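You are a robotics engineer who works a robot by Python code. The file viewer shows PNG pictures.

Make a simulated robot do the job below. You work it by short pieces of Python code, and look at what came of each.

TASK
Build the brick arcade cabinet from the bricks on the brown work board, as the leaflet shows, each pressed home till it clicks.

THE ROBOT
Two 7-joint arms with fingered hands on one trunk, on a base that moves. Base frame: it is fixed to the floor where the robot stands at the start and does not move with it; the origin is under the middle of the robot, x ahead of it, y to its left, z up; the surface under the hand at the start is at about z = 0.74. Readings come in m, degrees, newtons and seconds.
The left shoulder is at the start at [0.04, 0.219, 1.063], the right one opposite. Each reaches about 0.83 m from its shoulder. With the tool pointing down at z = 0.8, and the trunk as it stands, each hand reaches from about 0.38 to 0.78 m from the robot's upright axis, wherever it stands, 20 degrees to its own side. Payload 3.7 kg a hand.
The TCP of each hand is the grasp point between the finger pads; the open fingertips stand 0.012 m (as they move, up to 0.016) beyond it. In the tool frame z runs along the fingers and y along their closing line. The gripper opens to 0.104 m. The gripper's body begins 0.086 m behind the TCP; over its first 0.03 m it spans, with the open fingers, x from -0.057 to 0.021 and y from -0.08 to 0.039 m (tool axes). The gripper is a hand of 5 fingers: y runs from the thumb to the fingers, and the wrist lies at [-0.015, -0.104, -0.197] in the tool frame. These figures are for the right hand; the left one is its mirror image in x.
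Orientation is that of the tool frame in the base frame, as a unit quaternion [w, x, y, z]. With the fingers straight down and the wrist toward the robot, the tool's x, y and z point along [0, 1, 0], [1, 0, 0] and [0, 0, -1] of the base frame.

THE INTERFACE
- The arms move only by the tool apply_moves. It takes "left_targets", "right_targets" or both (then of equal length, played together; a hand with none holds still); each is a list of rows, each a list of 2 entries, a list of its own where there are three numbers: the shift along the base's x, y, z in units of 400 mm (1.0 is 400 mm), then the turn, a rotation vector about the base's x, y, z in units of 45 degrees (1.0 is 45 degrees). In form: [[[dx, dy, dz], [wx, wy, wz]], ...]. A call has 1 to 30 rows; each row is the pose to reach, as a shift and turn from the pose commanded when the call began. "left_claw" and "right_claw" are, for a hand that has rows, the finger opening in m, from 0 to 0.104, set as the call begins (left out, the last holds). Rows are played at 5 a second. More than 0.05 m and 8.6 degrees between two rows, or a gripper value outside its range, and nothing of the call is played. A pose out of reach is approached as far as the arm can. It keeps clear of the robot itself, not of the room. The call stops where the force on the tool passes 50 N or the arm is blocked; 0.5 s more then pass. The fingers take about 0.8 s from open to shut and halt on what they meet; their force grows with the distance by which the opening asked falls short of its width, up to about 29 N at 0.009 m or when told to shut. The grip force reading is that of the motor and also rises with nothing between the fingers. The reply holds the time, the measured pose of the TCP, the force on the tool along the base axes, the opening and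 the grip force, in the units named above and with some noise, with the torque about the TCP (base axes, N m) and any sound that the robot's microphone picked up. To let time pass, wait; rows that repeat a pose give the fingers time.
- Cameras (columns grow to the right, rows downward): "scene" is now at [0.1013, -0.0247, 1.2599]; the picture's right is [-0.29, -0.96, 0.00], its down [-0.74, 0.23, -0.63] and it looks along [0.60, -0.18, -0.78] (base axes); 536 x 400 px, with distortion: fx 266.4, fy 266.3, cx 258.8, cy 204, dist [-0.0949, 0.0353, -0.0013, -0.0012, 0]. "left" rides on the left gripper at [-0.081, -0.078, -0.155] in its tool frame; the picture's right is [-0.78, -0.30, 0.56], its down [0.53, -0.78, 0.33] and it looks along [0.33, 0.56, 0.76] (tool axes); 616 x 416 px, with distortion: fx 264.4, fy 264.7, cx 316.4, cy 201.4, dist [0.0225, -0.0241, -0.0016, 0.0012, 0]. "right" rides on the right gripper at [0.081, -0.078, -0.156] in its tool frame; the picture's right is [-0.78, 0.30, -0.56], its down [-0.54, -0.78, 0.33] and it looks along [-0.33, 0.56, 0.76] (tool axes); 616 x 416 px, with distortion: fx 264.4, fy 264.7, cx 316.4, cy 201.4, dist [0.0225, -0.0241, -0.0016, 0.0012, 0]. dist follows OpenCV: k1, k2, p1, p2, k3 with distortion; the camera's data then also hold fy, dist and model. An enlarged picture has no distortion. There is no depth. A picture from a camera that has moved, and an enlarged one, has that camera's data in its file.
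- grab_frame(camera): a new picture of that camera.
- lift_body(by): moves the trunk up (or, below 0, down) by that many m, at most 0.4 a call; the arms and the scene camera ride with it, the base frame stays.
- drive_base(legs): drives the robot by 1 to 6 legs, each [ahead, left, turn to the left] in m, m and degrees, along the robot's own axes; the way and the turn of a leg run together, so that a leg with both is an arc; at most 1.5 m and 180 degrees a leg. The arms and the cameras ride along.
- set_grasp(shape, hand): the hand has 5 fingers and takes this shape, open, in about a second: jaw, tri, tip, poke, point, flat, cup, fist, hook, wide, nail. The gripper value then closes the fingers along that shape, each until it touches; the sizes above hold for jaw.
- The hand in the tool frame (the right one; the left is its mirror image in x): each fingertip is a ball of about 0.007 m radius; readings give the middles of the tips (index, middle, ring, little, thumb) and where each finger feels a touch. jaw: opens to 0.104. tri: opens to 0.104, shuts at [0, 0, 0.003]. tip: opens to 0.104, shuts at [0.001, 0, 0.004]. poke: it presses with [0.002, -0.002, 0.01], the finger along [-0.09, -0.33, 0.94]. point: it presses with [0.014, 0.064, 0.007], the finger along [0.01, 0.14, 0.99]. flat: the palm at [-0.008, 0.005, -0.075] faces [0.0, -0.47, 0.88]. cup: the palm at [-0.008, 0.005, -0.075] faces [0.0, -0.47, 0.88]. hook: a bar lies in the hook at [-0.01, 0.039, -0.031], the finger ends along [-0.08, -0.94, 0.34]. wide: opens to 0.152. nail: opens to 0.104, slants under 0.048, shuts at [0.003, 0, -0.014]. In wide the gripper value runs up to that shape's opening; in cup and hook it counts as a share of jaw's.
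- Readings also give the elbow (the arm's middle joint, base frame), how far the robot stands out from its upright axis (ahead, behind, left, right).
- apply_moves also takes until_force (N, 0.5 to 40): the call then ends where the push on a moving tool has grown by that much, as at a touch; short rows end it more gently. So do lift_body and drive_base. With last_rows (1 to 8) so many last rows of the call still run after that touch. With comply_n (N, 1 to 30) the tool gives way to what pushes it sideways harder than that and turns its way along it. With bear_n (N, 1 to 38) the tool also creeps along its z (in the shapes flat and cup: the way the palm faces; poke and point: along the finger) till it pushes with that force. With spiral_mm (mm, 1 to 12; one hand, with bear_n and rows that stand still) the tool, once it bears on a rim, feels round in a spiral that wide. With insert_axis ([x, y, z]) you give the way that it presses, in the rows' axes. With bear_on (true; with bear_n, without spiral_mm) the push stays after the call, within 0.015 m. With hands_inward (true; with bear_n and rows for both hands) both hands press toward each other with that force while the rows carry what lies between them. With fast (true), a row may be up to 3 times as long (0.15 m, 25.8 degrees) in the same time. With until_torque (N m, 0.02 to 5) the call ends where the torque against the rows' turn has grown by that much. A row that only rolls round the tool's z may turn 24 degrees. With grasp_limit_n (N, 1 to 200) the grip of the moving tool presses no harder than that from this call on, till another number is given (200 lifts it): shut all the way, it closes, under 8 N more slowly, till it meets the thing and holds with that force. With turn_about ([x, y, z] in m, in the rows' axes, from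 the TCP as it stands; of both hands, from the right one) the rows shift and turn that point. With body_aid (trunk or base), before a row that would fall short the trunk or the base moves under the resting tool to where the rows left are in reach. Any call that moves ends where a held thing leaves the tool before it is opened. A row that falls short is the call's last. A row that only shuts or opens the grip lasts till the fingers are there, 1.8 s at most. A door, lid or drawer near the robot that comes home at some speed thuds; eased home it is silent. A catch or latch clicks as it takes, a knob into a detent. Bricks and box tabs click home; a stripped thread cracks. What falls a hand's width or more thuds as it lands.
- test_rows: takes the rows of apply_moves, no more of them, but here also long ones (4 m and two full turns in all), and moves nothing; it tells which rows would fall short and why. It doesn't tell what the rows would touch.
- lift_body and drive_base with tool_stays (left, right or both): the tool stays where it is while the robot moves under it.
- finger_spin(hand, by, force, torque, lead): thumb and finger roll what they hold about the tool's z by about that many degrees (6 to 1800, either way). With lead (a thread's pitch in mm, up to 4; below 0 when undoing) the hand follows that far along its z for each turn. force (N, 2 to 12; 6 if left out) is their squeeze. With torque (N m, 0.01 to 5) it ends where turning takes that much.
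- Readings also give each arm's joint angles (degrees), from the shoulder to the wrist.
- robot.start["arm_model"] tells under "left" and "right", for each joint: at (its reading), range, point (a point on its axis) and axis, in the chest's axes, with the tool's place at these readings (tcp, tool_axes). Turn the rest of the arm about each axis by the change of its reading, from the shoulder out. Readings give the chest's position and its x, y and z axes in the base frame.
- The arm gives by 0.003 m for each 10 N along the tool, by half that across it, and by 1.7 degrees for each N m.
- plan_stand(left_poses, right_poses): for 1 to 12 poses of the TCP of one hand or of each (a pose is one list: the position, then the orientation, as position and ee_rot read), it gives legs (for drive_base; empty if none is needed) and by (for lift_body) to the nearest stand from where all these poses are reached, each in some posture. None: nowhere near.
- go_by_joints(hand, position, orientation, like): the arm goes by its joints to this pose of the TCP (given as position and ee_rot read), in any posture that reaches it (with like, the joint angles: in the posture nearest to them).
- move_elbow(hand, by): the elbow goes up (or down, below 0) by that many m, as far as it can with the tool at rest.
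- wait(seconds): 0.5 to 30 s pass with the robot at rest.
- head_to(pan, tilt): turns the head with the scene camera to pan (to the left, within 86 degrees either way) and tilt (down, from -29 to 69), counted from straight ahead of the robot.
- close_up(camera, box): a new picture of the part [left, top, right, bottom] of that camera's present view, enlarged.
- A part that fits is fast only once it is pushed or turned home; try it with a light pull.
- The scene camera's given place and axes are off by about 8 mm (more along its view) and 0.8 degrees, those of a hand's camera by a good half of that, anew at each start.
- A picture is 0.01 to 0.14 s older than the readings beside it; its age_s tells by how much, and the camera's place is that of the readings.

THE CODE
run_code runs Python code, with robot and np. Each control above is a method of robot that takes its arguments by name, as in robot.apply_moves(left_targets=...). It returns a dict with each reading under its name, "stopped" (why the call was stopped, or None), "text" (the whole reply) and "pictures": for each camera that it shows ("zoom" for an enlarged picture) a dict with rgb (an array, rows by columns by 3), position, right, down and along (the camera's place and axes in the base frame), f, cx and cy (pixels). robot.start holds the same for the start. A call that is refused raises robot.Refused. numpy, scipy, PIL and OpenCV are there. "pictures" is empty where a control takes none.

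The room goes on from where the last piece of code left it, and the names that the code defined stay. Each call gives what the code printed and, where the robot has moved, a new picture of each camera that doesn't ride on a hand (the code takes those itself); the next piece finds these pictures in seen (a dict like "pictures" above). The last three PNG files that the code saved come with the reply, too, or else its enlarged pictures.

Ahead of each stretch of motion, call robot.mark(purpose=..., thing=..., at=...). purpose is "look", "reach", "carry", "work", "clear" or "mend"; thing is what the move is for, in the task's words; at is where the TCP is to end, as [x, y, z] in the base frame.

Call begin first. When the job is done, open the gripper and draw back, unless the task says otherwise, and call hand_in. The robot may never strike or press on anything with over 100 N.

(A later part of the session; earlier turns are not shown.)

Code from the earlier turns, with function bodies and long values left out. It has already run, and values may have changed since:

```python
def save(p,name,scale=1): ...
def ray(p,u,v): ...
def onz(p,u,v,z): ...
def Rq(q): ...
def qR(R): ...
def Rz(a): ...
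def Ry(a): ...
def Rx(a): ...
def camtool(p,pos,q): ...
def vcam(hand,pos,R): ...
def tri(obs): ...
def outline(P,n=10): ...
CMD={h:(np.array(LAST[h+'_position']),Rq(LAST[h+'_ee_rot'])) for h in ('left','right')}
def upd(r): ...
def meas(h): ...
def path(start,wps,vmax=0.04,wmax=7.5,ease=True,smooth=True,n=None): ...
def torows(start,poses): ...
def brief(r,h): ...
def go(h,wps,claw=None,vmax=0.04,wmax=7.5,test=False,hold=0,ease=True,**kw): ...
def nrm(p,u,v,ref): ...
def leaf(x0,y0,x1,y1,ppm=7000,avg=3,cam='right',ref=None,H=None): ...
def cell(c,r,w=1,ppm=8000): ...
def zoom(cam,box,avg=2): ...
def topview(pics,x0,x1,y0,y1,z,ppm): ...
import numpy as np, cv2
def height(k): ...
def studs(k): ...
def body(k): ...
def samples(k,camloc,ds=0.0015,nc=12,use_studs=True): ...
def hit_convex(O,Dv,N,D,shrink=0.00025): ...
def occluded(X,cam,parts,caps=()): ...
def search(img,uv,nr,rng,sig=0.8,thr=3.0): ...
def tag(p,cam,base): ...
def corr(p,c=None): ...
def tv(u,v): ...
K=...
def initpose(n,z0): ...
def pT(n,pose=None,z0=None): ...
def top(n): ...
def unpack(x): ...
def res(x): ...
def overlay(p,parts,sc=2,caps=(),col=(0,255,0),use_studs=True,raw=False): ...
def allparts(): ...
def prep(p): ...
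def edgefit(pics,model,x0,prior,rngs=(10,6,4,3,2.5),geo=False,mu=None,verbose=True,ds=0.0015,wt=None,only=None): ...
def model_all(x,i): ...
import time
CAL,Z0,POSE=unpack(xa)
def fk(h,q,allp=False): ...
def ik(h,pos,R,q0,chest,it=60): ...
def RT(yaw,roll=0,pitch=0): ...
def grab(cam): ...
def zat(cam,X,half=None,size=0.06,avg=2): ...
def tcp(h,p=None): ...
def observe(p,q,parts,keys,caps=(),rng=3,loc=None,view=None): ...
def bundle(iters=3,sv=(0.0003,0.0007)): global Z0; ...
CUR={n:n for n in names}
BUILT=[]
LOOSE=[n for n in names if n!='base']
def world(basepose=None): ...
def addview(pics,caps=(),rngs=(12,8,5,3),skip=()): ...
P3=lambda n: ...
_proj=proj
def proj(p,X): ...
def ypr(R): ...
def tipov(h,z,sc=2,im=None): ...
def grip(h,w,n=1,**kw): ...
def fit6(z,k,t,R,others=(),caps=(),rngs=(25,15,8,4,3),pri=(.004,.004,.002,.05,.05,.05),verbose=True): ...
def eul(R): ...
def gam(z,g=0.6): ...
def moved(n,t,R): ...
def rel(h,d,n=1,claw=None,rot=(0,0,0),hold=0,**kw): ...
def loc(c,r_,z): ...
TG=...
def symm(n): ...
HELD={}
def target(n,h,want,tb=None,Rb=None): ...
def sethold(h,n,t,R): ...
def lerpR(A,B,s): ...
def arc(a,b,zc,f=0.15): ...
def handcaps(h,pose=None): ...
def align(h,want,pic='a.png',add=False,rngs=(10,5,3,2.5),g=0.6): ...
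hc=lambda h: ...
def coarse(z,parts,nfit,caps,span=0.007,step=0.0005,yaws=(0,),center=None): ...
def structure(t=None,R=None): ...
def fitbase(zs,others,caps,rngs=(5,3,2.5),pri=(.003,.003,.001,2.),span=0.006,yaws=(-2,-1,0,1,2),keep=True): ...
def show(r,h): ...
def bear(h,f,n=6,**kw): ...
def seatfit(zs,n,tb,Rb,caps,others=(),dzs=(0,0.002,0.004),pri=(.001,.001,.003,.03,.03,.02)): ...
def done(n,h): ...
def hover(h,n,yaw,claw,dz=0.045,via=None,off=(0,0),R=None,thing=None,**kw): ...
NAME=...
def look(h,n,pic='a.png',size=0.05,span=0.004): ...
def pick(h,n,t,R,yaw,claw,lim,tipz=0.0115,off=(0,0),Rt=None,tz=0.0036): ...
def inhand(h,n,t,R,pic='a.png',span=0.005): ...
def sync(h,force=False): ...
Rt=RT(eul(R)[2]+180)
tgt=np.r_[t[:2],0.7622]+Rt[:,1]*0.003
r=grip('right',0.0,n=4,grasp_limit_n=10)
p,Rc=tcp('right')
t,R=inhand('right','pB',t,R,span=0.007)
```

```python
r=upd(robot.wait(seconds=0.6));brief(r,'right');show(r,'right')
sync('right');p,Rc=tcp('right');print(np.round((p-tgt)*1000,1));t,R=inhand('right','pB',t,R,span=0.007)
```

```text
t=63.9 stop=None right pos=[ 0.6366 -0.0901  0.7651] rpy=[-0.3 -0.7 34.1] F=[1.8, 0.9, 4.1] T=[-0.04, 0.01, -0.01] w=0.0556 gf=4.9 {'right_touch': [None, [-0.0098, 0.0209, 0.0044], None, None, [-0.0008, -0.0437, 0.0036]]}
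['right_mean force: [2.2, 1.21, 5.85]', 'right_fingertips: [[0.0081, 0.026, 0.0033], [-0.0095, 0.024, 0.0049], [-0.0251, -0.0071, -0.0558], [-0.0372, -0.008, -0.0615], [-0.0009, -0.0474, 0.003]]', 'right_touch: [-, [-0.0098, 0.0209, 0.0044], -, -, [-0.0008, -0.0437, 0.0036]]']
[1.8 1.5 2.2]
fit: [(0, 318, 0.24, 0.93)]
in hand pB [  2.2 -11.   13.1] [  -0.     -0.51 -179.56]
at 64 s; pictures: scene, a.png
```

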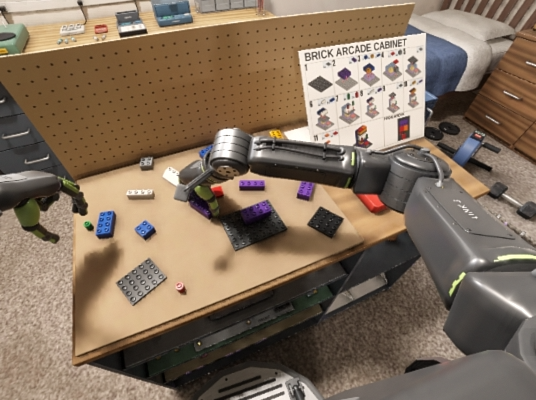

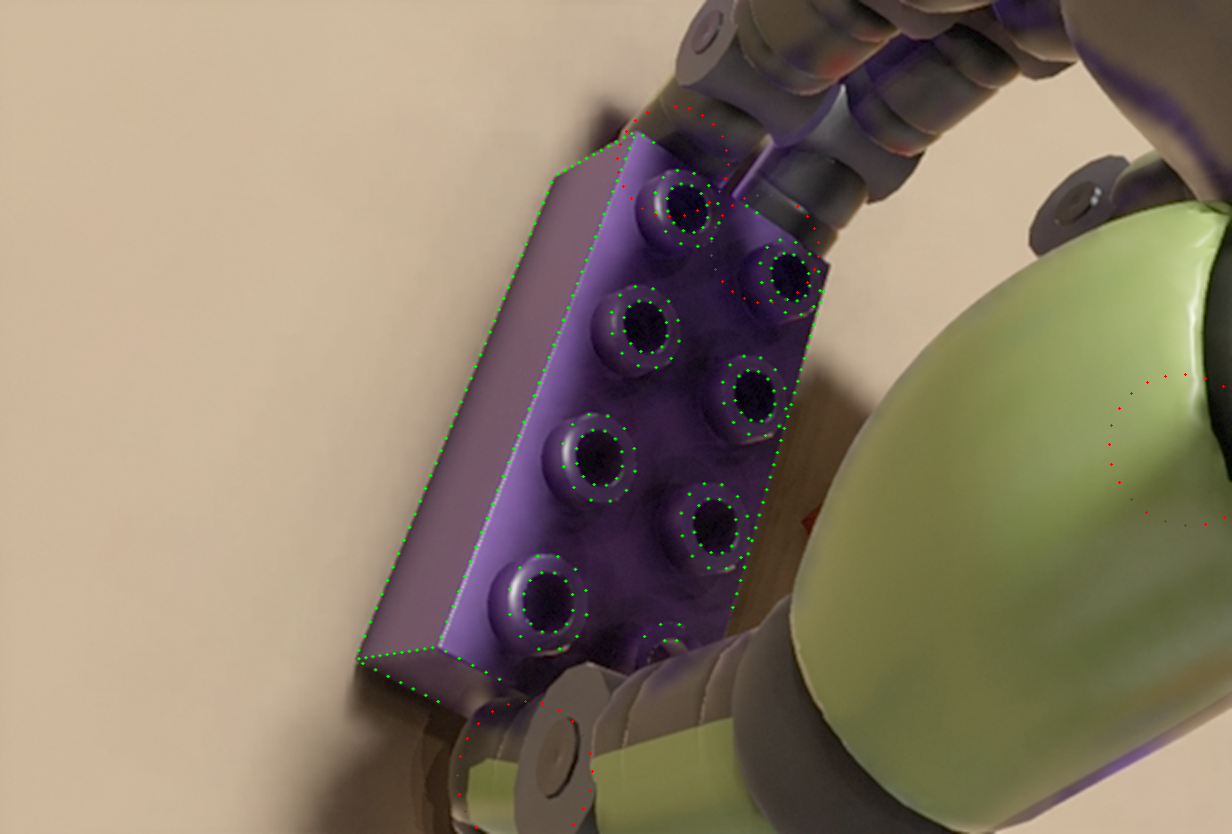

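```python
robot.mark(purpose='carry',thing='purple 2x4 brick',at=list(target('pB','right',98)[2]))
p,Rc=CMD['right'];r=go('right',[(p+[0,0,0.022],Rc)],vmax=0.006,ease=False);show(r,'right')
sync('right');p,Rc=tcp('right');print(np.round((p-CMD['right'][0])*1000,1));n,ti,Ri=HELD['right']
t,R=inhand('right','pB',p+Rc@ti,Rc@Ri)
```

```text
t=65.2 stop=None right pos=[ 0.6346 -0.0938  0.7825] rpy=[-0.1 -0.3 34.1] F=[-0.3, -0.2, -0.1] T=[-0.01, -0.03, -0.01] w=0.0489 gf=10.0 {'right_touch': [[0.0087, 0.0223, 0.0039], [-0.0062, 0.022, 0.0087], None, None, [0.0002, -0.0408, 0.0033]]}
['right_fingertips: [[0.0078, 0.0233, 0.0047], [-0.0081, 0.0237, 0.0041], [-0.0236, -0.006, -0.0651], [-0.0361, -0.0062, -0.0698], [-0.0004, -0.043, 0.002]]', 'right_touch: [[0.0087, 0.0223, 0.0039], [-0.0062, 0.022, 0.0087], -, -, [0.0002, -0.0408, 0.0033]]']
[-0.3 -3.4  1. ]
fit: [(0, 303, 0.22, 0.91)]
in hand pB [ 2.6 -9.8 11.8] [ -0.55  -0.57 178.9 ]
at 65 s; pictures: scene, a.png
```

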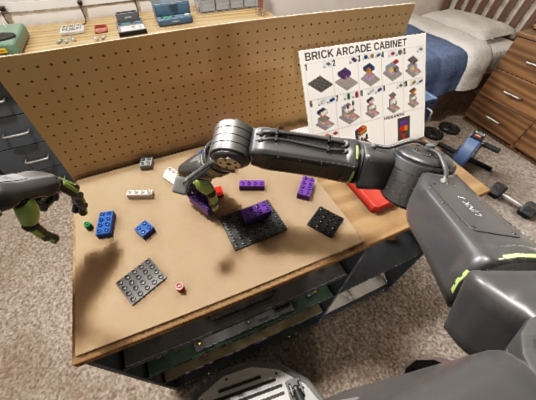

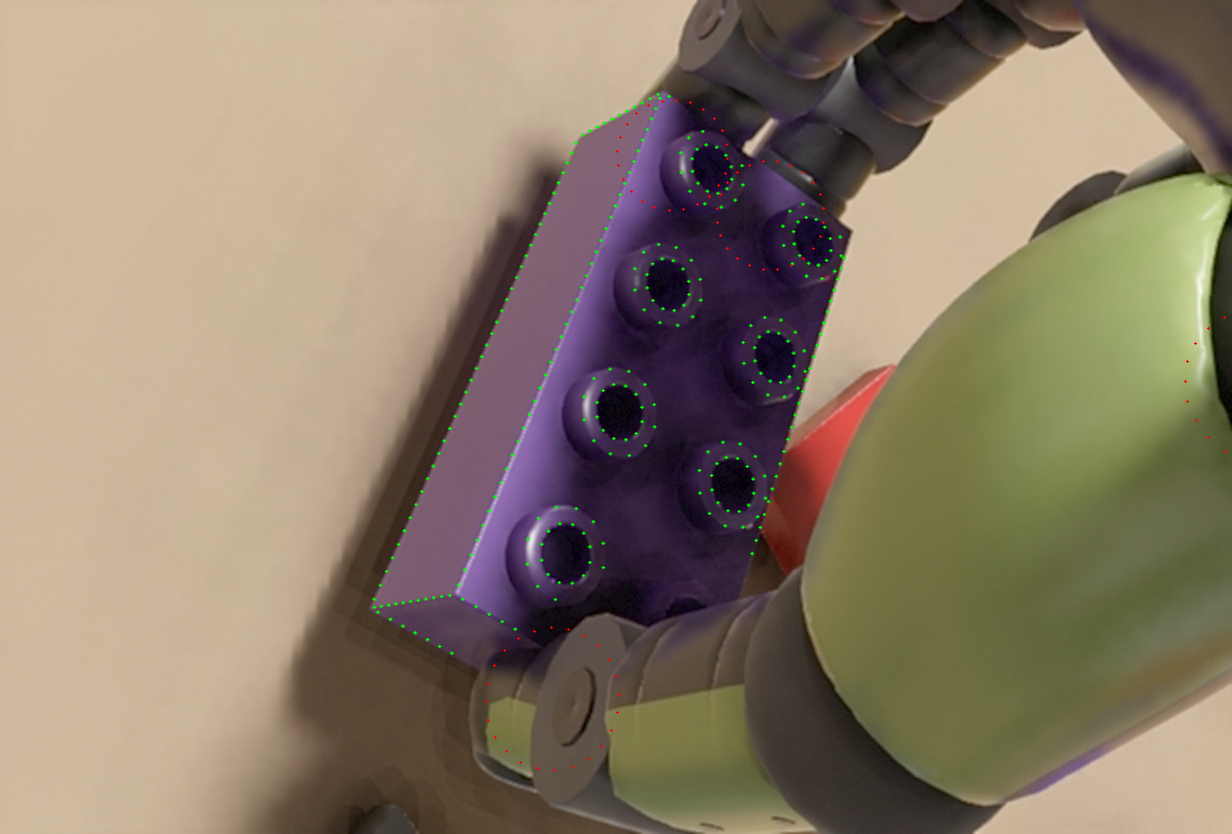

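```python
def carry(h,want,dz,zc,**kw):
    n=HELD[h][0];tp,Rp,pt,Rt=target(n,h,want);hov=pt+[0,0,dz]
    robot.mark(purpose='carry',thing=NAME[n],at=[float(a) for a in pt])
    r=go(h,arc(CMD[h],(hov,Rt),zc),vmax=0.035,**kw);assert r['stopped'] is None,r['stopped']
    sync(h);print('err',np.round((tcp(h)[0]-hov)*1000,1),r[h+'_fingertips'][:2],r[h+'_fingertips'][4])
def align(h,want,pic='a.png',rngs=(8,5,3,2.5),g=0.6,span=0.005):
    sync(h);p,Rc=tcp(h);n,ti,Ri=HELD[h];caps=handcaps(h)
    zb=gam(zat(h,p+Rc@ti+[0,0,0.005],size=0.045,avg=3),g);zw=gam(zat(h,p+Rc@ti+[0,0,-0.012],size=0.08,avg=3),g)
    t,R,sd=fit6(zb,K[n],p+Rc@ti,Rc@Ri,caps=caps,rngs=rngs,pri=(.002,.002,.002,.04,.04,.04 if K[n][0]!='round' else 1e-4));sethold(h,n,t,R)
    st=fitbase([zb,zw],[(K[n],t,R)],caps,span=span);tb,Rb=st[0][1:]
    tp,Rp,pt,Rt=target(n,h,want,tb,Rb)
    print('part off seat (plate axes, mm)',np.round(Rb.T@(t-tp)*1000,2),'turn',eul(R@Rp.T),'sd',np.round(sd[:3]*1000,2),np.round(np.degrees(sd[3:]),2))
    if pic: save(overlay(zw,st+[(K[n],t,R)],2,caps),pic)
    return dict(tp=tp,Rp=Rp,pt=pt,Rt=Rt,t=t,R=R,tb=tb,Rb=Rb,z=[zb,zw],caps=caps,p=p,Rc=Rc)
carry('right',98,0.029,0.815)
A=align('right',98)
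```

```text
t=67.9 stop=None right pos=[ 0.5371 -0.2038  0.7996] rpy=[-0.6 -0.4 99.8] F=[-0.4, -0.4, 0.0] T=[0.01, 0.01, 0.0] w=0.0489 gf=10.0 {'right_touch': [[0.009, 0.0216, 0.0034], [-0.0067, 0.0219, 0.0075], None, None, [-0.0002, -0.0422, 0.0022]]}
err [ 0.1 -3.   1.7] [[0.0078, 0.0233, 0.0047], [-0.0081, 0.0237, 0.0041]] [-0.0004, -0.043, 0.002]
fit: [(0, 302, 0.32, 0.92)]
in hand pB [  2.8 -10.3  11.2] [ -0.45  -0.77 178.86]
fit: [(0, 590, 0.29, 0.89), (1, 908, 0.28, 0.81)]
base offset [-0.24 -1.93  0.36  0.09] sd [0.09 0.09 0.21 0.07]
base now [  0.5505  -0.196  -81.14  ]
part off seat (plate axes, mm) [ 1.61 -0.09 30.91] turn [-0.22 -0.32 -0.25] sd [0.25 0.36 0.56] [0.55 0.42 0.28]
at 68 s; pictures: scene, a.png
```

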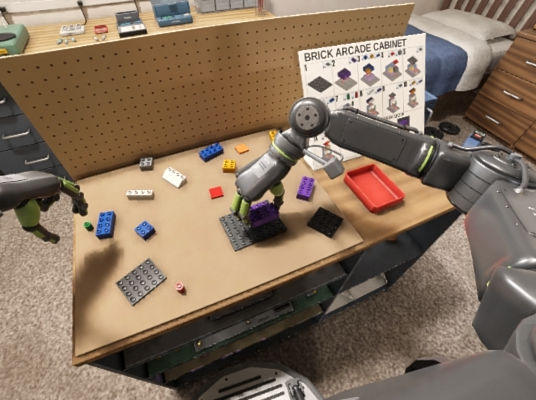

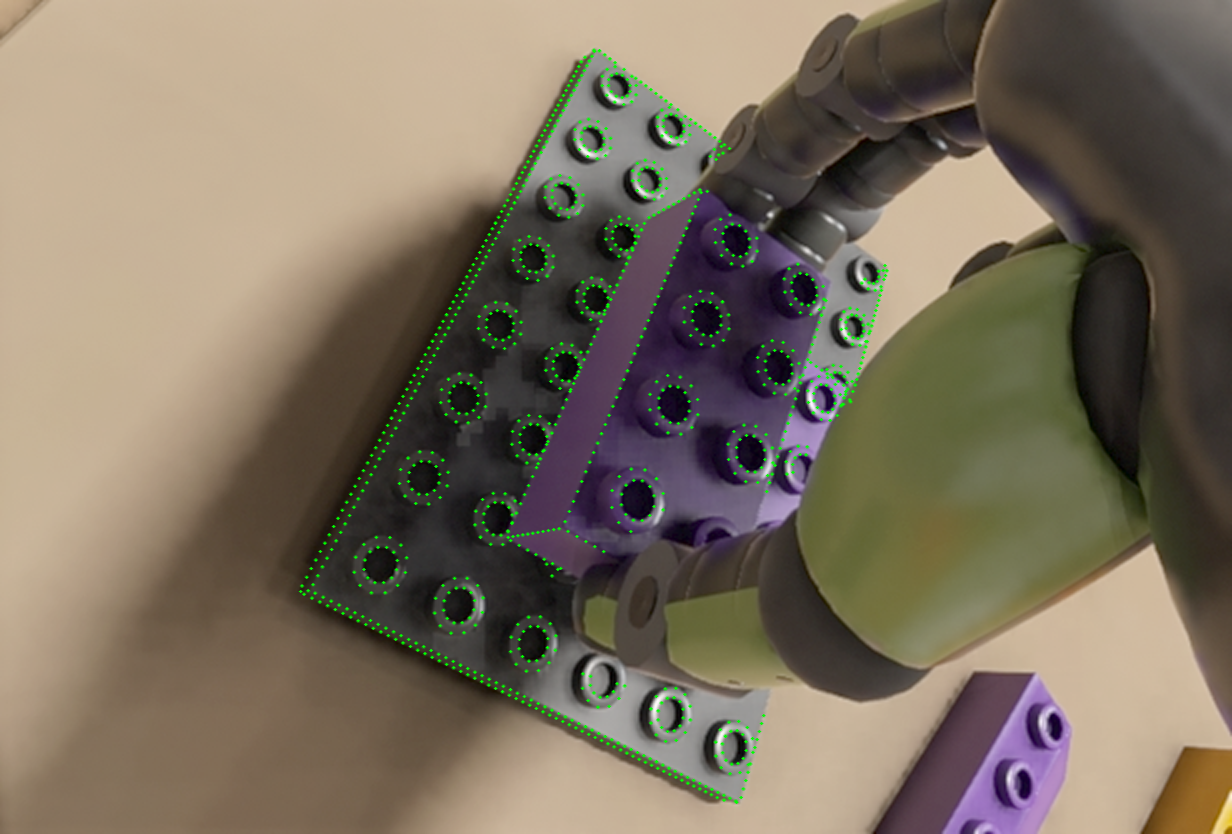

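```python
def step(h,A,dz,bias=(0,0),gain=1.0,rot=True,**kw):
    """move so that the held part comes to dz over its seat (relative to the commanded pose)"""
    pc,Rc=CMD[h];d=A['pt']-A['p'];d[:2]*=gain;d=d+A['Rb']@np.r_[bias,0]+[0,0,dz]
    dR=A['Rt']@A['Rc'].T if rot else np.eye(3)
    if not rot: d=(A['tp']-A['t'])*[gain,gain,1]+A['Rb']@np.r_[bias,0]+[0,0,dz]
    w=[(pc+[d[0],d[1],d[2]*0.3],dR@Rc),(pc+d,dR@Rc)]
    r=go(h,w,**kw);return r
r=step('right',A,0.007,bias=(0,-0.0012),gain=0.7,vmax=0.007)
A=align('right',98)
```

```text
t=69.2 stop=None right pos=[ 0.5365 -0.2042  0.7748] rpy=[ -0.3  -1.  100.3] F=[0.5, 0.6, -0.7] T=[0.02, -0.02, 0.03] w=0.0489 gf=9.6 {'right_touch': [[0.0077, 0.022, 0.0043], [-0.007, 0.0217, 0.0079], None, None, [0.001, -0.0427, 0.003]]}
fit: [(0, 305, 0.26, 0.93)]
in hand pB [  3.1 -10.5  11.1] [  0.19  -0.69 177.39]
fit: [(0, 447, 0.39, 0.8), (1, 776, 0.31, 0.77)]
base offset [ 1.68  0.76  0.94 -0.1 ] sd [0.09 0.1  0.2  0.07]
base now [  0.5522  -0.1953 -81.24  ]
part off seat (plate axes, mm) [ 1.28 -1.38  6.09] turn [ 0.29 -0.44 -1.13] sd [0.24 0.37 0.56] [0.54 0.4  0.26]
at 69 s; pictures: scene, a.png
```

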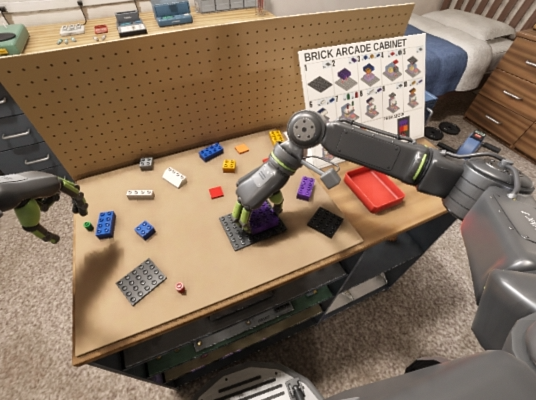

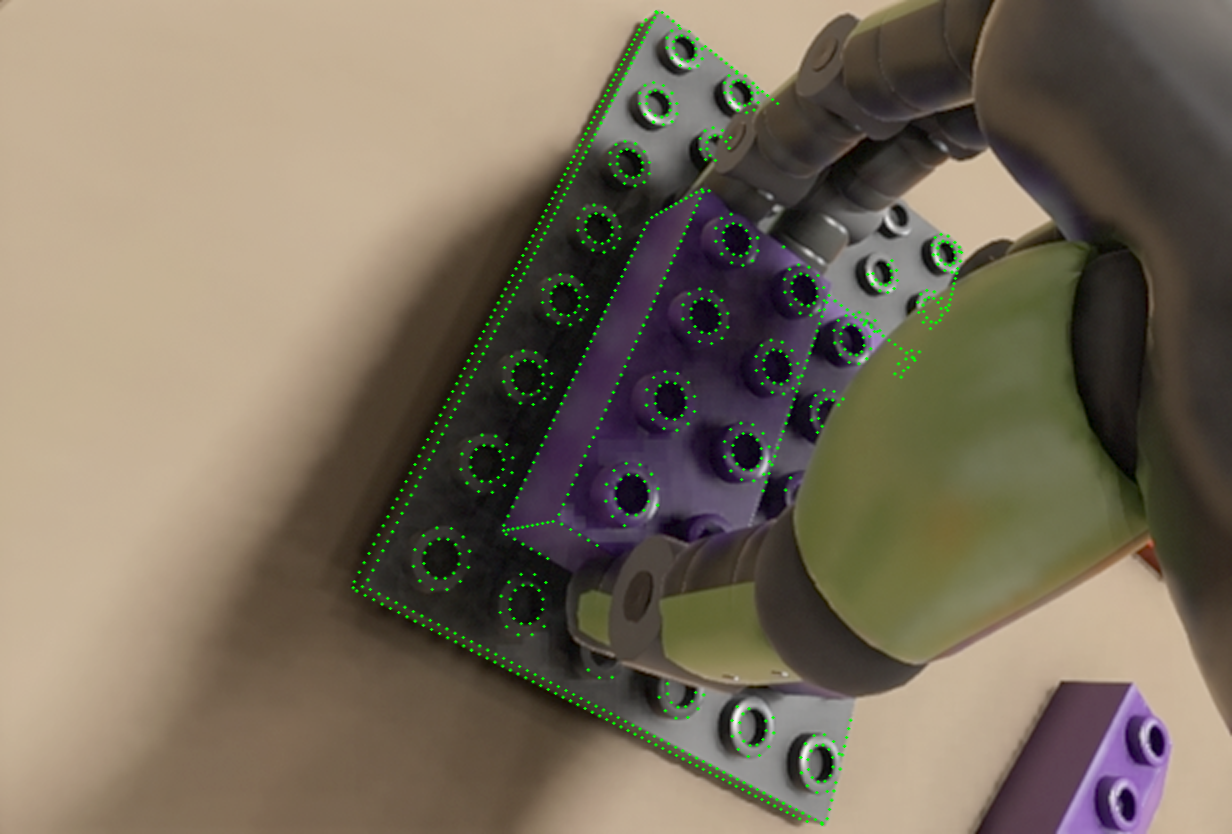

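```python
robot.mark(purpose='work',thing=NAME['pB'],at=[float(a) for a in A['pt']])
r=step('right',A,-0.001,bias=(0,-0.0003),gain=1.0,vmax=0.0015,ease=False,until_force=5);show(r,'right')
A=align('right',98)
```

```text
t=70.7 stop=None right pos=[ 0.5395 -0.1992  0.7722] rpy=[ -0.2  -0.9 101.1] F=[-0.4, 3.2, 6.1] T=[-0.04, 0.05, -0.05] w=0.0502 gf=10.2 {'right_touch': [[0.0087, 0.0222, 0.0043], [-0.0067, 0.0221, 0.0057], None, None, [0.0002, -0.0426, 0.0032]]}
['right_fingertips: [[0.0091, 0.0244, 0.0036], [-0.0071, 0.0235, 0.0036], [-0.0255, -0.0047, -0.0654], [-0.037, -0.0054, -0.0703], [0.0002, -0.0441, 0.0032]]', 'right_touch: [[0.0087, 0.0222, 0.0043], [-0.0067, 0.0221, 0.0057], -, -, [0.0002, -0.0426, 0.0032]]']
fit: [(0, 308, 0.25, 0.92)]
in hand pB [  3.5 -10.6  10.7] [  0.59  -1.28 178.93]
fit: [(0, 442, 0.38, 0.78), (1, 768, 0.33, 0.76)]
base offset [-1.84  3.51 -0.07  1.28] sd [0.09 0.1  0.2  0.07]
base now [  0.5503  -0.1918 -79.96  ]
part off seat (plate axes, mm) [ 0.27 -0.19  3.63] turn [-0.39 -0.8  -0.01] sd [0.23 0.37 0.55] [0.55 0.4  0.27]
at 71 s; pictures: scene, a.png
```

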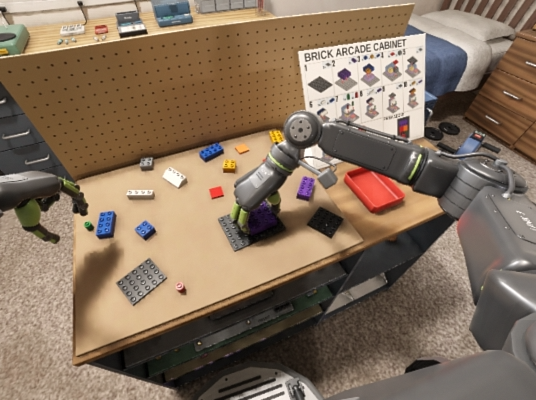

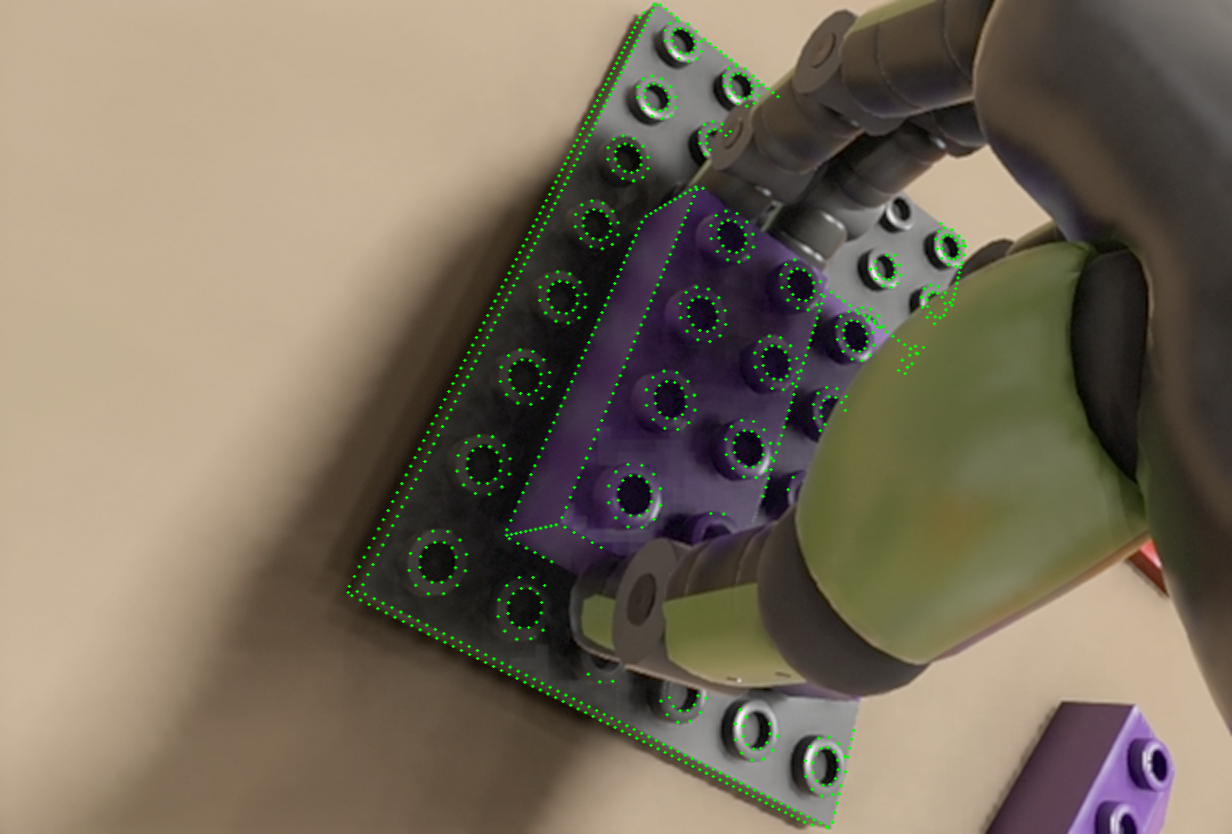

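```python
def release(h,A,claw,up=None,Rv=None,poff=(0,0),dwell=3):
    n=HELD[h][0];pc,Rc=CMD[h];sag=float(np.clip(A['p'][2]-pc[2],0,0.008));k=K[n]
    Rv=RT(ypr(A['Rt'])[2]) if Rv is None else Rv
    top_=A['tp']+[0,0,height(k)+0.003+(0.0044 if k[0]!='tile' else 0)+0.011+0.003]+A['Rp']@np.r_[poff,0]-Rv[:,1]*0.001
    poses=[(pc+[0,0,sag*s],Rc) for s in np.linspace(0.2,0.8,dwell)]
    mid=np.r_[pc[:2],pc[2]+(top_[2]-pc[2])*0.75]
    poses+=path(poses[-1],[(mid,Rc),(top_,Rv)],vmax=0.012)
    r=upd(robot.apply_moves(**{h+'_targets':torows(CMD[h],poses),h+'_claw':claw},grasp_limit_n=200));brief(r,h)
    if r['stopped']: sync(h,True)
    else: CMD[h]=poses[-1]
    return r
def check(h,n,t=None,R=None,pic='a.png',size=0.06,span=0.007):
    sync(h);tb,Rb=pT('base');l,yw=TG[n];caps=handcaps(h);z=gam(zat(h,tb+Rb@l+[0,0,0.005],size=size,avg=3))
    BUILT.append((n,l+[0,0,0.001],yw))
    try: st=fitbase([z],[],caps,span=span)
    finally: BUILT.pop()
    tb,Rb=st[0][1:];t,R=seatfit([z],n,tb,Rb,caps)
    if pic: save(overlay(z,structure(tb,Rb)+[(K[n],t,R)],2,caps),pic)
    return tb,Rb,t,R
r=release('right',A,0.074)
tb,Rb,t,R=check('right','pB')
```

```text
t=74.8 stop=None right pos=[ 0.5383 -0.2115  0.7988] rpy=[  0.2  -0.  101.1] F=[0.8, -1.0, -0.1] T=[0.02, 0.01, -0.02] w=0.0735 gf=0.0 {}
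fit: [(0, 1136, 0.86, 0.41)]
base offset [-0.28  6.56  0.53 -1.16] sd [0.14 0.19 0.36 0.13]
base now [  0.55    -0.1852 -81.12  ]
pB off seat mm [-0.93  0.83  3.92] turn [ 0.84 -1.05 -0.31] score 0.92 sd z 0.55
at 75 s; pictures: scene, a.png
```

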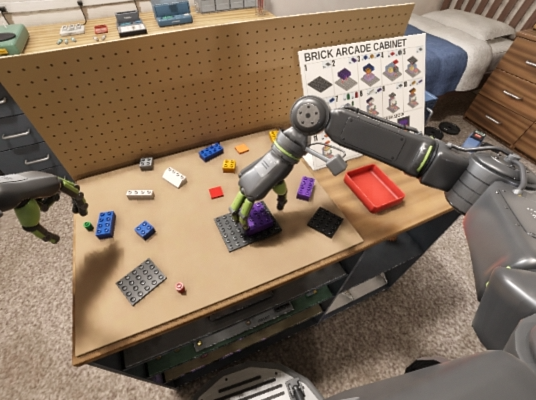

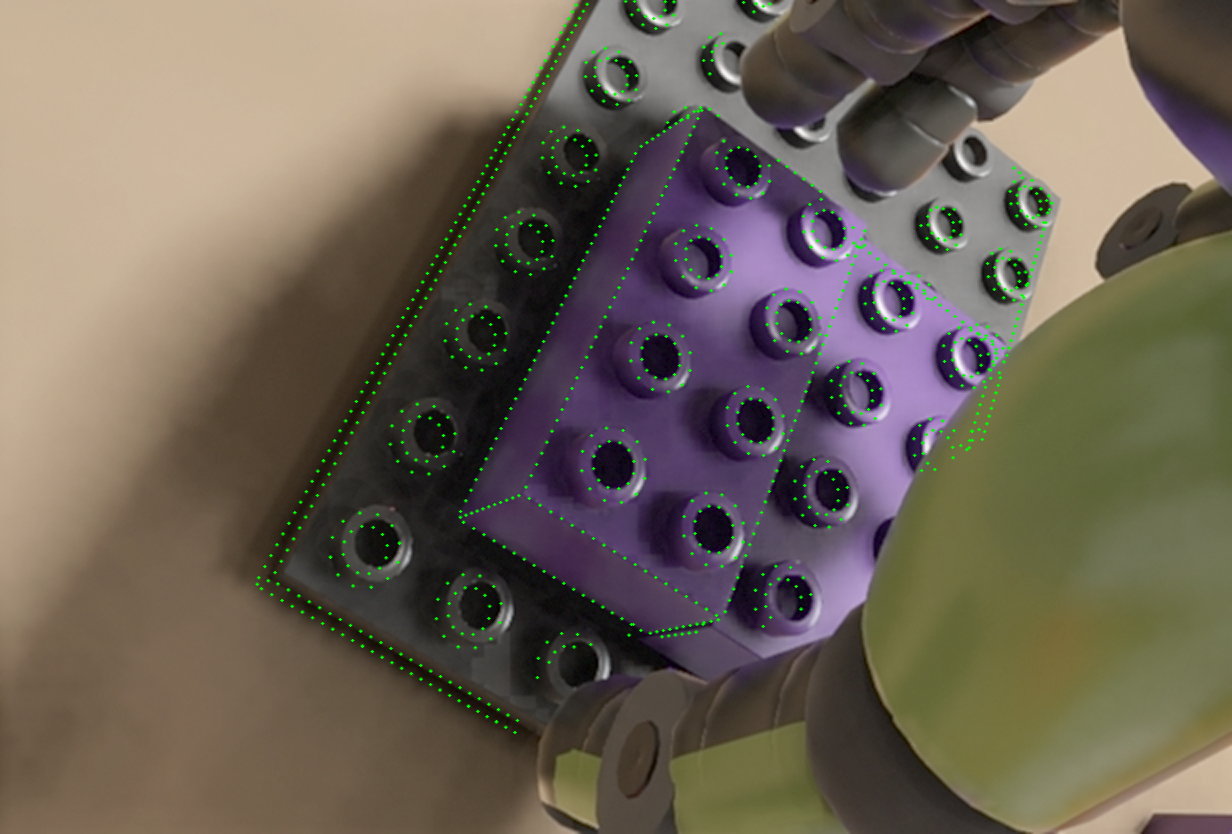

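```python
def gradims(z):
    if 'gx' not in z:
        im=prep(z);z['gx']=np.stack([cv2.Sobel(im[...,c],cv2.CV_32F,1,0,ksize=3)/8 for c in range(3)],-1);z['gy']=np.stack([cv2.Sobel(im[...,c],cv2.CV_32F,0,1,ksize=3)/8 for c in range(3)],-1)
    return z['gx'],z['gy']
def coarse(z,parts,nfit,caps,span=0.007,step=0.0005,yaws=(0,),top=1):
    q=corr(z);gx,gy=gradims(z);Xs=[];Ts=[];H,Wd=gx.shape[:2]
    for k,t,R in parts[:nfit]:
        P,T,W=samples(k,(q['position']-t)@R,0.002);m=W!=1;Xs.append(t+P[m]@R.T);Ts.append(T[m]@R.T)
    X=np.concatenate(Xs);T=np.concatenate(Ts);uv=proj(q,X);m=(uv[:,0]>15)&(uv[:,1]>15)&(uv[:,0]<Wd-15)&(uv[:,1]<H-15);X=X[m];T=T[m];m=~occluded(X,q['position'],parts,caps);X=X[m];T=T[m]
    if len(X)>600: i=np.random.RandomState(0).choice(len(X),600,False);X=X[i];T=T[i]
    tg=proj(q,X+1e-4*T)-proj(q,X);tg/=np.linalg.norm(tg,axis=1)[:,None];nr=np.stack([tg[:,1],-tg[:,0]],1).astype(np.float32)
    c=parts[0][1];g=np.arange(-span,span+1e-9,step);out=[]
    for yw in yaws:
        Xr=c+(X-c)@Rz(yw).T
        for dx in g:
            D=np.stack([np.full_like(g,dx),g,0*g],1);u=np.round(_proj(q,(Xr[None]+D[:,None]).reshape(-1,3))).astype(int)
            a=np.clip(u[:,0],0,Wd-1).reshape(len(g),-1);b=np.clip(u[:,1],0,H-1).reshape(len(g),-1)
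            s=np.sqrt(np.minimum(np.linalg.norm(gx[b,a]*nr[:,:1]+gy[b,a]*nr[:,1:],axis=2),12)).mean(1)
            out+=[(s[i],dx,g[i],yw) for i in range(len(g))]
    out.sort(reverse=True)
    if top==1: return out[0]
    sel=[]
    for o in out:
        if all(np.hypot(o[1]-s_[1],o[2]-s_[2])>0.0015 or abs(o[3]-s_[3])>1.5 for s_ in sel): sel.append(o)
        if len(sel)==top: break
    return sel
def score(rep): return float(np.mean(np.concatenate([r_['ok']&(np.abs(r_['e'])<1) for r_ in rep])))
class Poor(Exception): pass
def fitbase(zs,others,caps,rngs=(5,3,2.5),pri=(.003,.003,.001,2.),span=0.008,yaws=(-3,-2,-1,0,1,2,3),keep=True,need=0.62):
    qs=[corr(z) for z in zs];nb=1+len(BUILT);best=None
    def m(x,i): return qs[i],structure(*pT('base',POSE['base']+x[[0,1,3]],Z0+x[2]))+list(others),caps
    for b in coarse(zs[-1],structure()+list(others),nb,caps,span,yaws=yaws,top=4):
        x,sd,rep=edgefit(zs,m,[b[1],b[2],0,b[3]],pri,rngs=rngs,only=list(range(nb)),verbose=False)
        if best is None or score(rep)>best[0]: best=(score(rep),x,sd)
        if best[0]>0.75: break
    sc,x,sd=best;print('base offset',np.round(x*[1000,1000,1000,1],2),'score',round(sc,2))
    st=m(x,0)[1][:nb]
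    if sc<need:
        save(overlay(zs[-1],st+list(others),2,caps),'a.png');raise Poor('base fit')
    if keep: moved('base',*st[0][1:]);print('base now',np.round(POSE['base'],4))
    return st
def check(h,n,pic='a.png',size=0.06,span=0.011,dz=0.003):
    sync(h);tb,Rb=pT('base');l,yw=TG[n];caps=handcaps(h);z=gam(zat(h,tb+Rb@l+[0,0,0.005],size=size,avg=3))
    BUILT.append((n,l+[0,0,dz],yw))
    try: st=fitbase([z],[],caps,span=span,need=0.4)
    finally: BUILT.pop()
    tb,Rb=st[0][1:];st=fitbase([z],[(K[n],tb+Rb@l+[0,0,dz],Rb@Rz(yw))],caps,span=0.001,yaws=(0,),need=0.55)
    tb,Rb=st[0][1:];t,R=seatfit([z],n,tb,Rb,caps)
    if pic: save(overlay(z,structure(tb,Rb)+[(K[n],t,R)],2,caps),pic)
    return tb,Rb,t,R
t0=time.time();tb,Rb,t,R=check('right','pB');print(time.time()-t0)
```

```text
base offset [ 0.95  1.47  0.76 -0.3 ] score 0.73
base now [  0.551   -0.1837 -81.42  ]
base offset [ 0.08 -0.09  0.83  0.01] score 0.82
base now [  0.5511  -0.1838 -81.41  ]
pB off seat mm [ 0.09 -0.08  3.18] turn [ 1.04 -0.87  0.08] score 0.9 sd z 0.55
10.59278154373169
at 75 s; pictures: a.png
```

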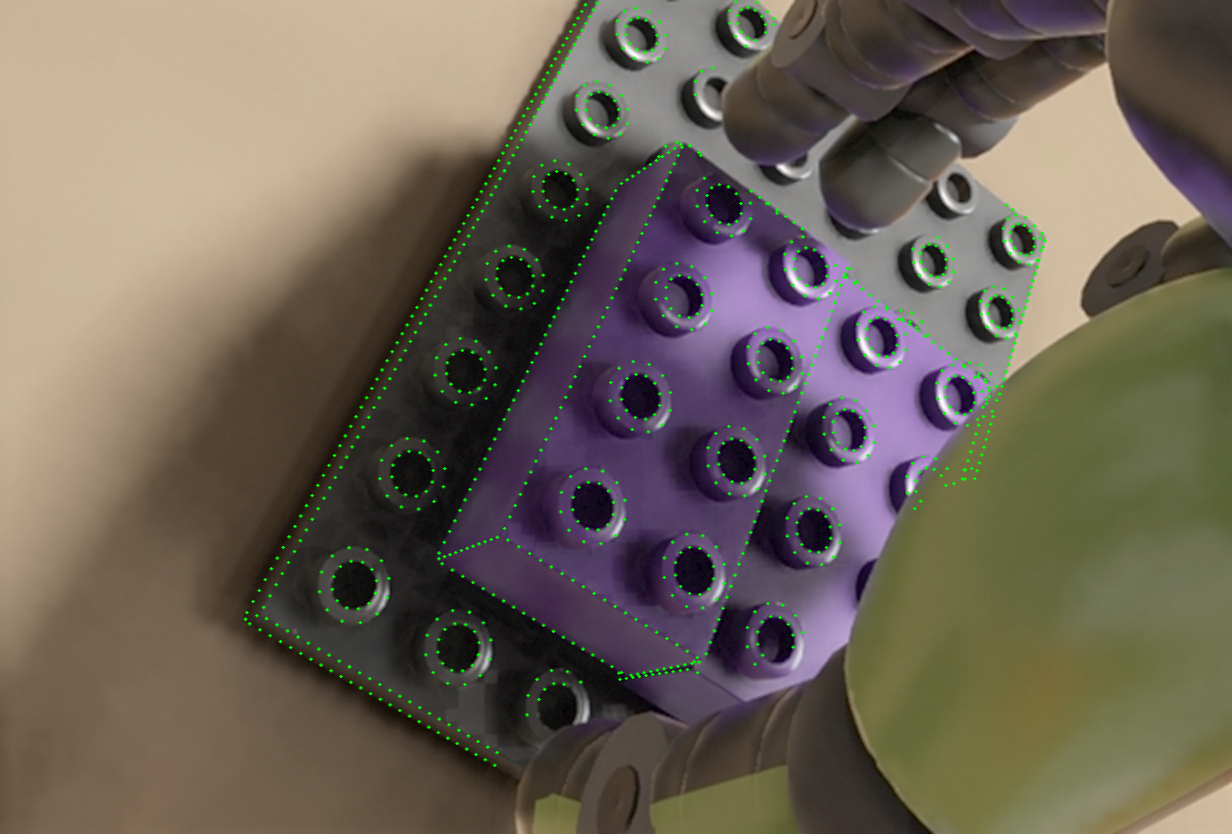

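```python
def press(h,n,tb,Rb,f=25,poff=(0,0),claw=0.004,rows=8,Rv=None,dz=0.003,ty=0.001):
    k=K[n];l,yw=TG[n];tp=tb+Rb@l;p,Rc=tcp(h);pc,Rcc=CMD[h];Rv=Rcc if Rv is None else Rv
    top_=tp+[0,0,height(k)+dz+(0.0044 if k[0]!='tile' else 0)+0.011+0.002]+Rb@np.r_[poff,0]-Rv[:,1]*ty
    robot.mark(purpose='work',thing=NAME[n],at=[float(a) for a in top_-[0,0,0.008]])
    r=go(h,[(pc+(top_-p),Rv)],claw=claw,vmax=0.006,ease=False,hold=1,grasp_limit_n=200);assert r['stopped'] is None
    r=bear(h,f,rows);sync(h);CMD[h]=(tcp(h)[0]-[0,0,0.0005*r[h+'_force'][2]],Rv)
    print('HEARD:',r.get('heard'));return r
r=press('right','pB',tb,Rb)
tb,Rb,t,R=check('right','pB',dz=0)
```

```text
t=75.8 stop=None right pos=[ 0.5395 -0.1991  0.7971] rpy=[0.00e+00 1.00e-01 1.01e+02] F=[-0.1, -0.6, -0.2] T=[-0.01, -0.02, -0.02] w=0.05 gf=0.0 {}
t=77.9 stop=None right pos=[ 0.5398 -0.1985  0.7862] rpy=[ -0.6   0.2 100.9] F=[-1.1, 0.2, 25.5] T=[-0.32, 0.06, -0.08] w=0.0218 gf=13.9 {'right_touch': [[0.009, 0.0115, 0.0105], [-0.0082, 0.0107, 0.0088], None, None, [0.0011, -0.0311, 0.0118]], 'heard': 'click'}
['right_mean force: [-0.52, 0.38, 16.27]', 'right_fingertips: [[0.0088, 0.0111, 0.0048], [-0.0093, 0.0122, 0.0032], [-0.0255, -0.0055, -0.0606], [-0.0372, -0.0071, -0.0658], [0.0007, -0.0261, 0.0025]]', 'right_touch: [[0.009, 0.0115, 0.0105], [-0.0082, 0.0107, 0.0088], -, -, [0.0011, -0.0311, 0.0118]]', 'heard: click']
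HEARD: click
base offset [-0.54 -0.2   0.76 -0.03] score 0.83
base now [  0.5505  -0.184  -81.44  ]
base offset [-0.    0.01  0.73 -0.02] score 0.8
base now [  0.5505  -0.184  -81.46  ]
pB off seat mm [ 0.07 -0.04  0.21] turn [ 0.02 -0.01  0.1 ] score 0.91 sd z 0.77
at 78 s; pictures: scene, a.png
```

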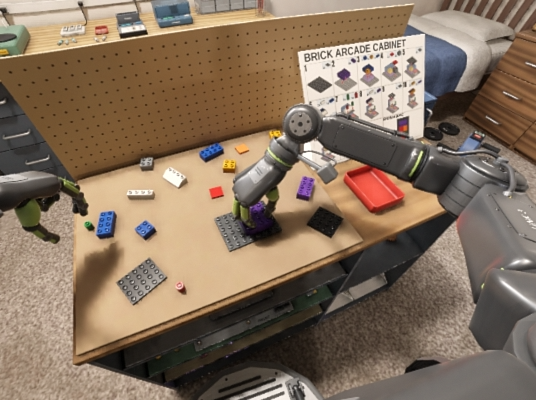

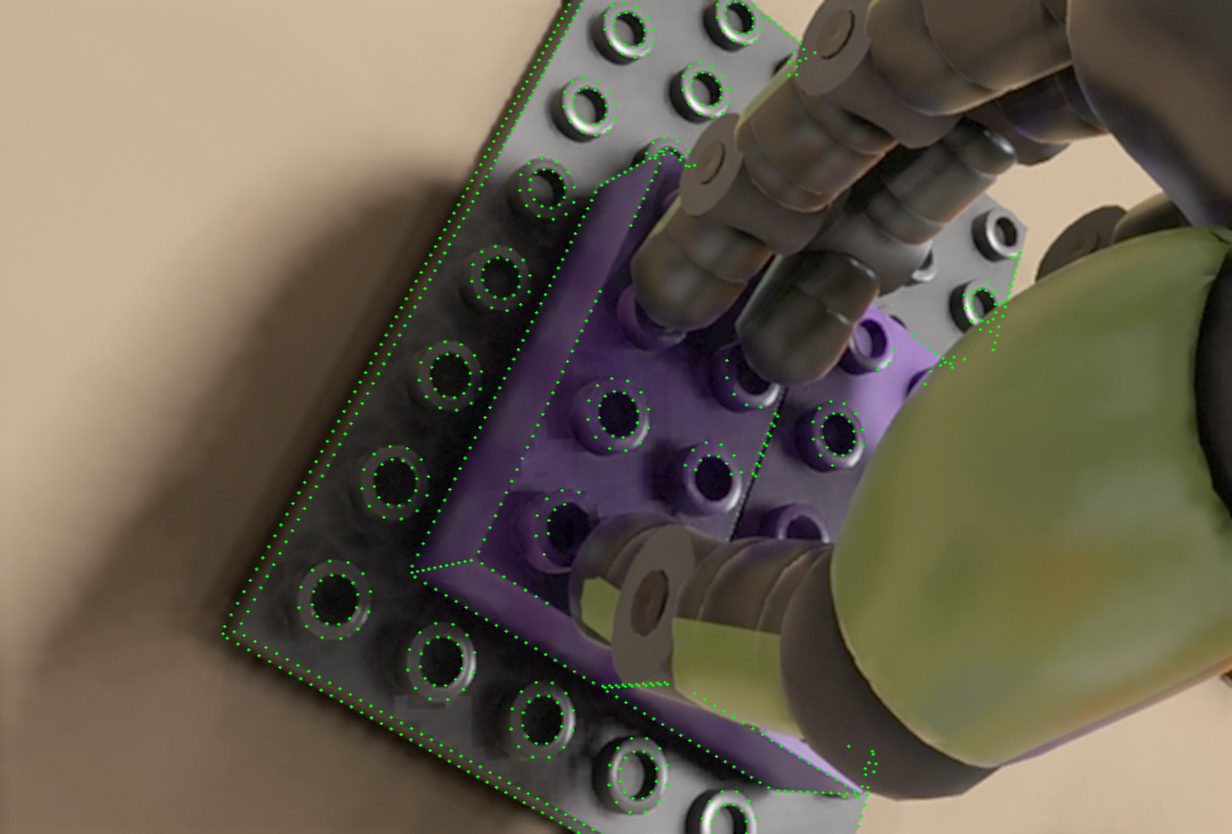

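```python
done('pB','right')
def liftoff(h,claw,dz=0.03):
    p,Rc=tcp(h);pc,Rcc=CMD[h]
    robot.mark(purpose='clear',thing=NAME[BUILT[-1][0]],at=[float(p[0]),float(p[1]),float(p[2]+dz)])
    return [(np.r_[pc[:2],p[2]+0.004],Rcc),(np.r_[pc[:2],p[2]+dz],Rcc)]
def look(h,n,pic='a.png',size=0.05,span=0.005,need=0.65):
    z=gam(zat(h,P3(n),size=size,avg=3));caps=handcaps(h);q=corr(z);k=K[n];best=None
    oth=[pp for pp,kk in zip(*world()) if kk!=CUR[n]]
    m=lambda x,i:(q,[(k,)+pT(n,POSE[n]+x[[0,1,3]],Z0+x[2])]+oth,caps)
    for b in coarse(z,[(k,)+pT(n)]+oth,1,caps,span,yaws=(0,) if k[0]=='round' else (-6,-4,-2,0,2,4,6),top=4):
        x,sd,rep=edgefit([z],m,[b[1],b[2],0,b[3]],(.003,.003,.0007,3 if k[0]!='round' else 0.01),rngs=(5,3,2.5),only=[0],verbose=False)
        if best is None or score(rep)>best[0]: best=(score(rep),x)
        if best[0]>0.8: break
    sc,x=best;print(n,'seen off',np.round(x*[1000,1000,1000,1],2),'score',round(sc,2));k,t,R=m(x,0)[1][0]
    if pic: save(tipov(h,z,im=overlay(z,m(x,0)[1],2,caps)),pic)
    if sc<need: raise Poor('look')
    return t,R
def hover(h,n,yaw,claw,dz=0.03,via=None,off=(0,0),R=None,**kw):
    x,y,_=POSE[n];R=RT(yaw) if R is None else R;tgt=np.array([x,y,Z0+0.011+dz])+R[:,0]*off[0]+R[:,1]*off[1]
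    robot.mark(purpose='reach',thing=NAME[n],at=[float(tgt[0]),float(tgt[1]),float(Z0+0.011)])
    via=list(via or []);a=via[-1] if via else CMD[h]
    w=arc(a,(tgt,R),max(a[0][2],tgt[2]+0.012))[1:]
    r=go(h,via+w,claw=claw,**kw);assert r['stopped'] is None,r['stopped']
    sync(h);print('err',np.round((tcp(h)[0]-tgt)*1000,1),r[h+'_fingertips']);return r
def near(a,want,m=90): return a+m*np.round((want-a)/m)
hover('right','y2',near(POSE['y2'][2],70),0.042,via=liftoff('right',0.042))
t,R=look('right','y2')
```

```text
t=80.3 stop=None right pos=[ 0.7491 -0.1892  0.7916] rpy=[-0.1  0.1 69.4] F=[-0.3, 0.4, -0.4] T=[0.0, 0.01, -0.02] w=0.0421 gf=0.1 {}
err [ 3.3 -3.1 -0.2] [[0.0076, 0.0274, 0.0042], [-0.0087, 0.0275, 0.0035], [-0.0249, -0.0074, -0.0559], [-0.0379, -0.0079, -0.0622], [-0.0003, -0.0299, 0.003]]
y2 seen off [ 0.07 -1.45  0.02 -0.01] score 0.94
at 80 s; pictures: scene, a.png
```

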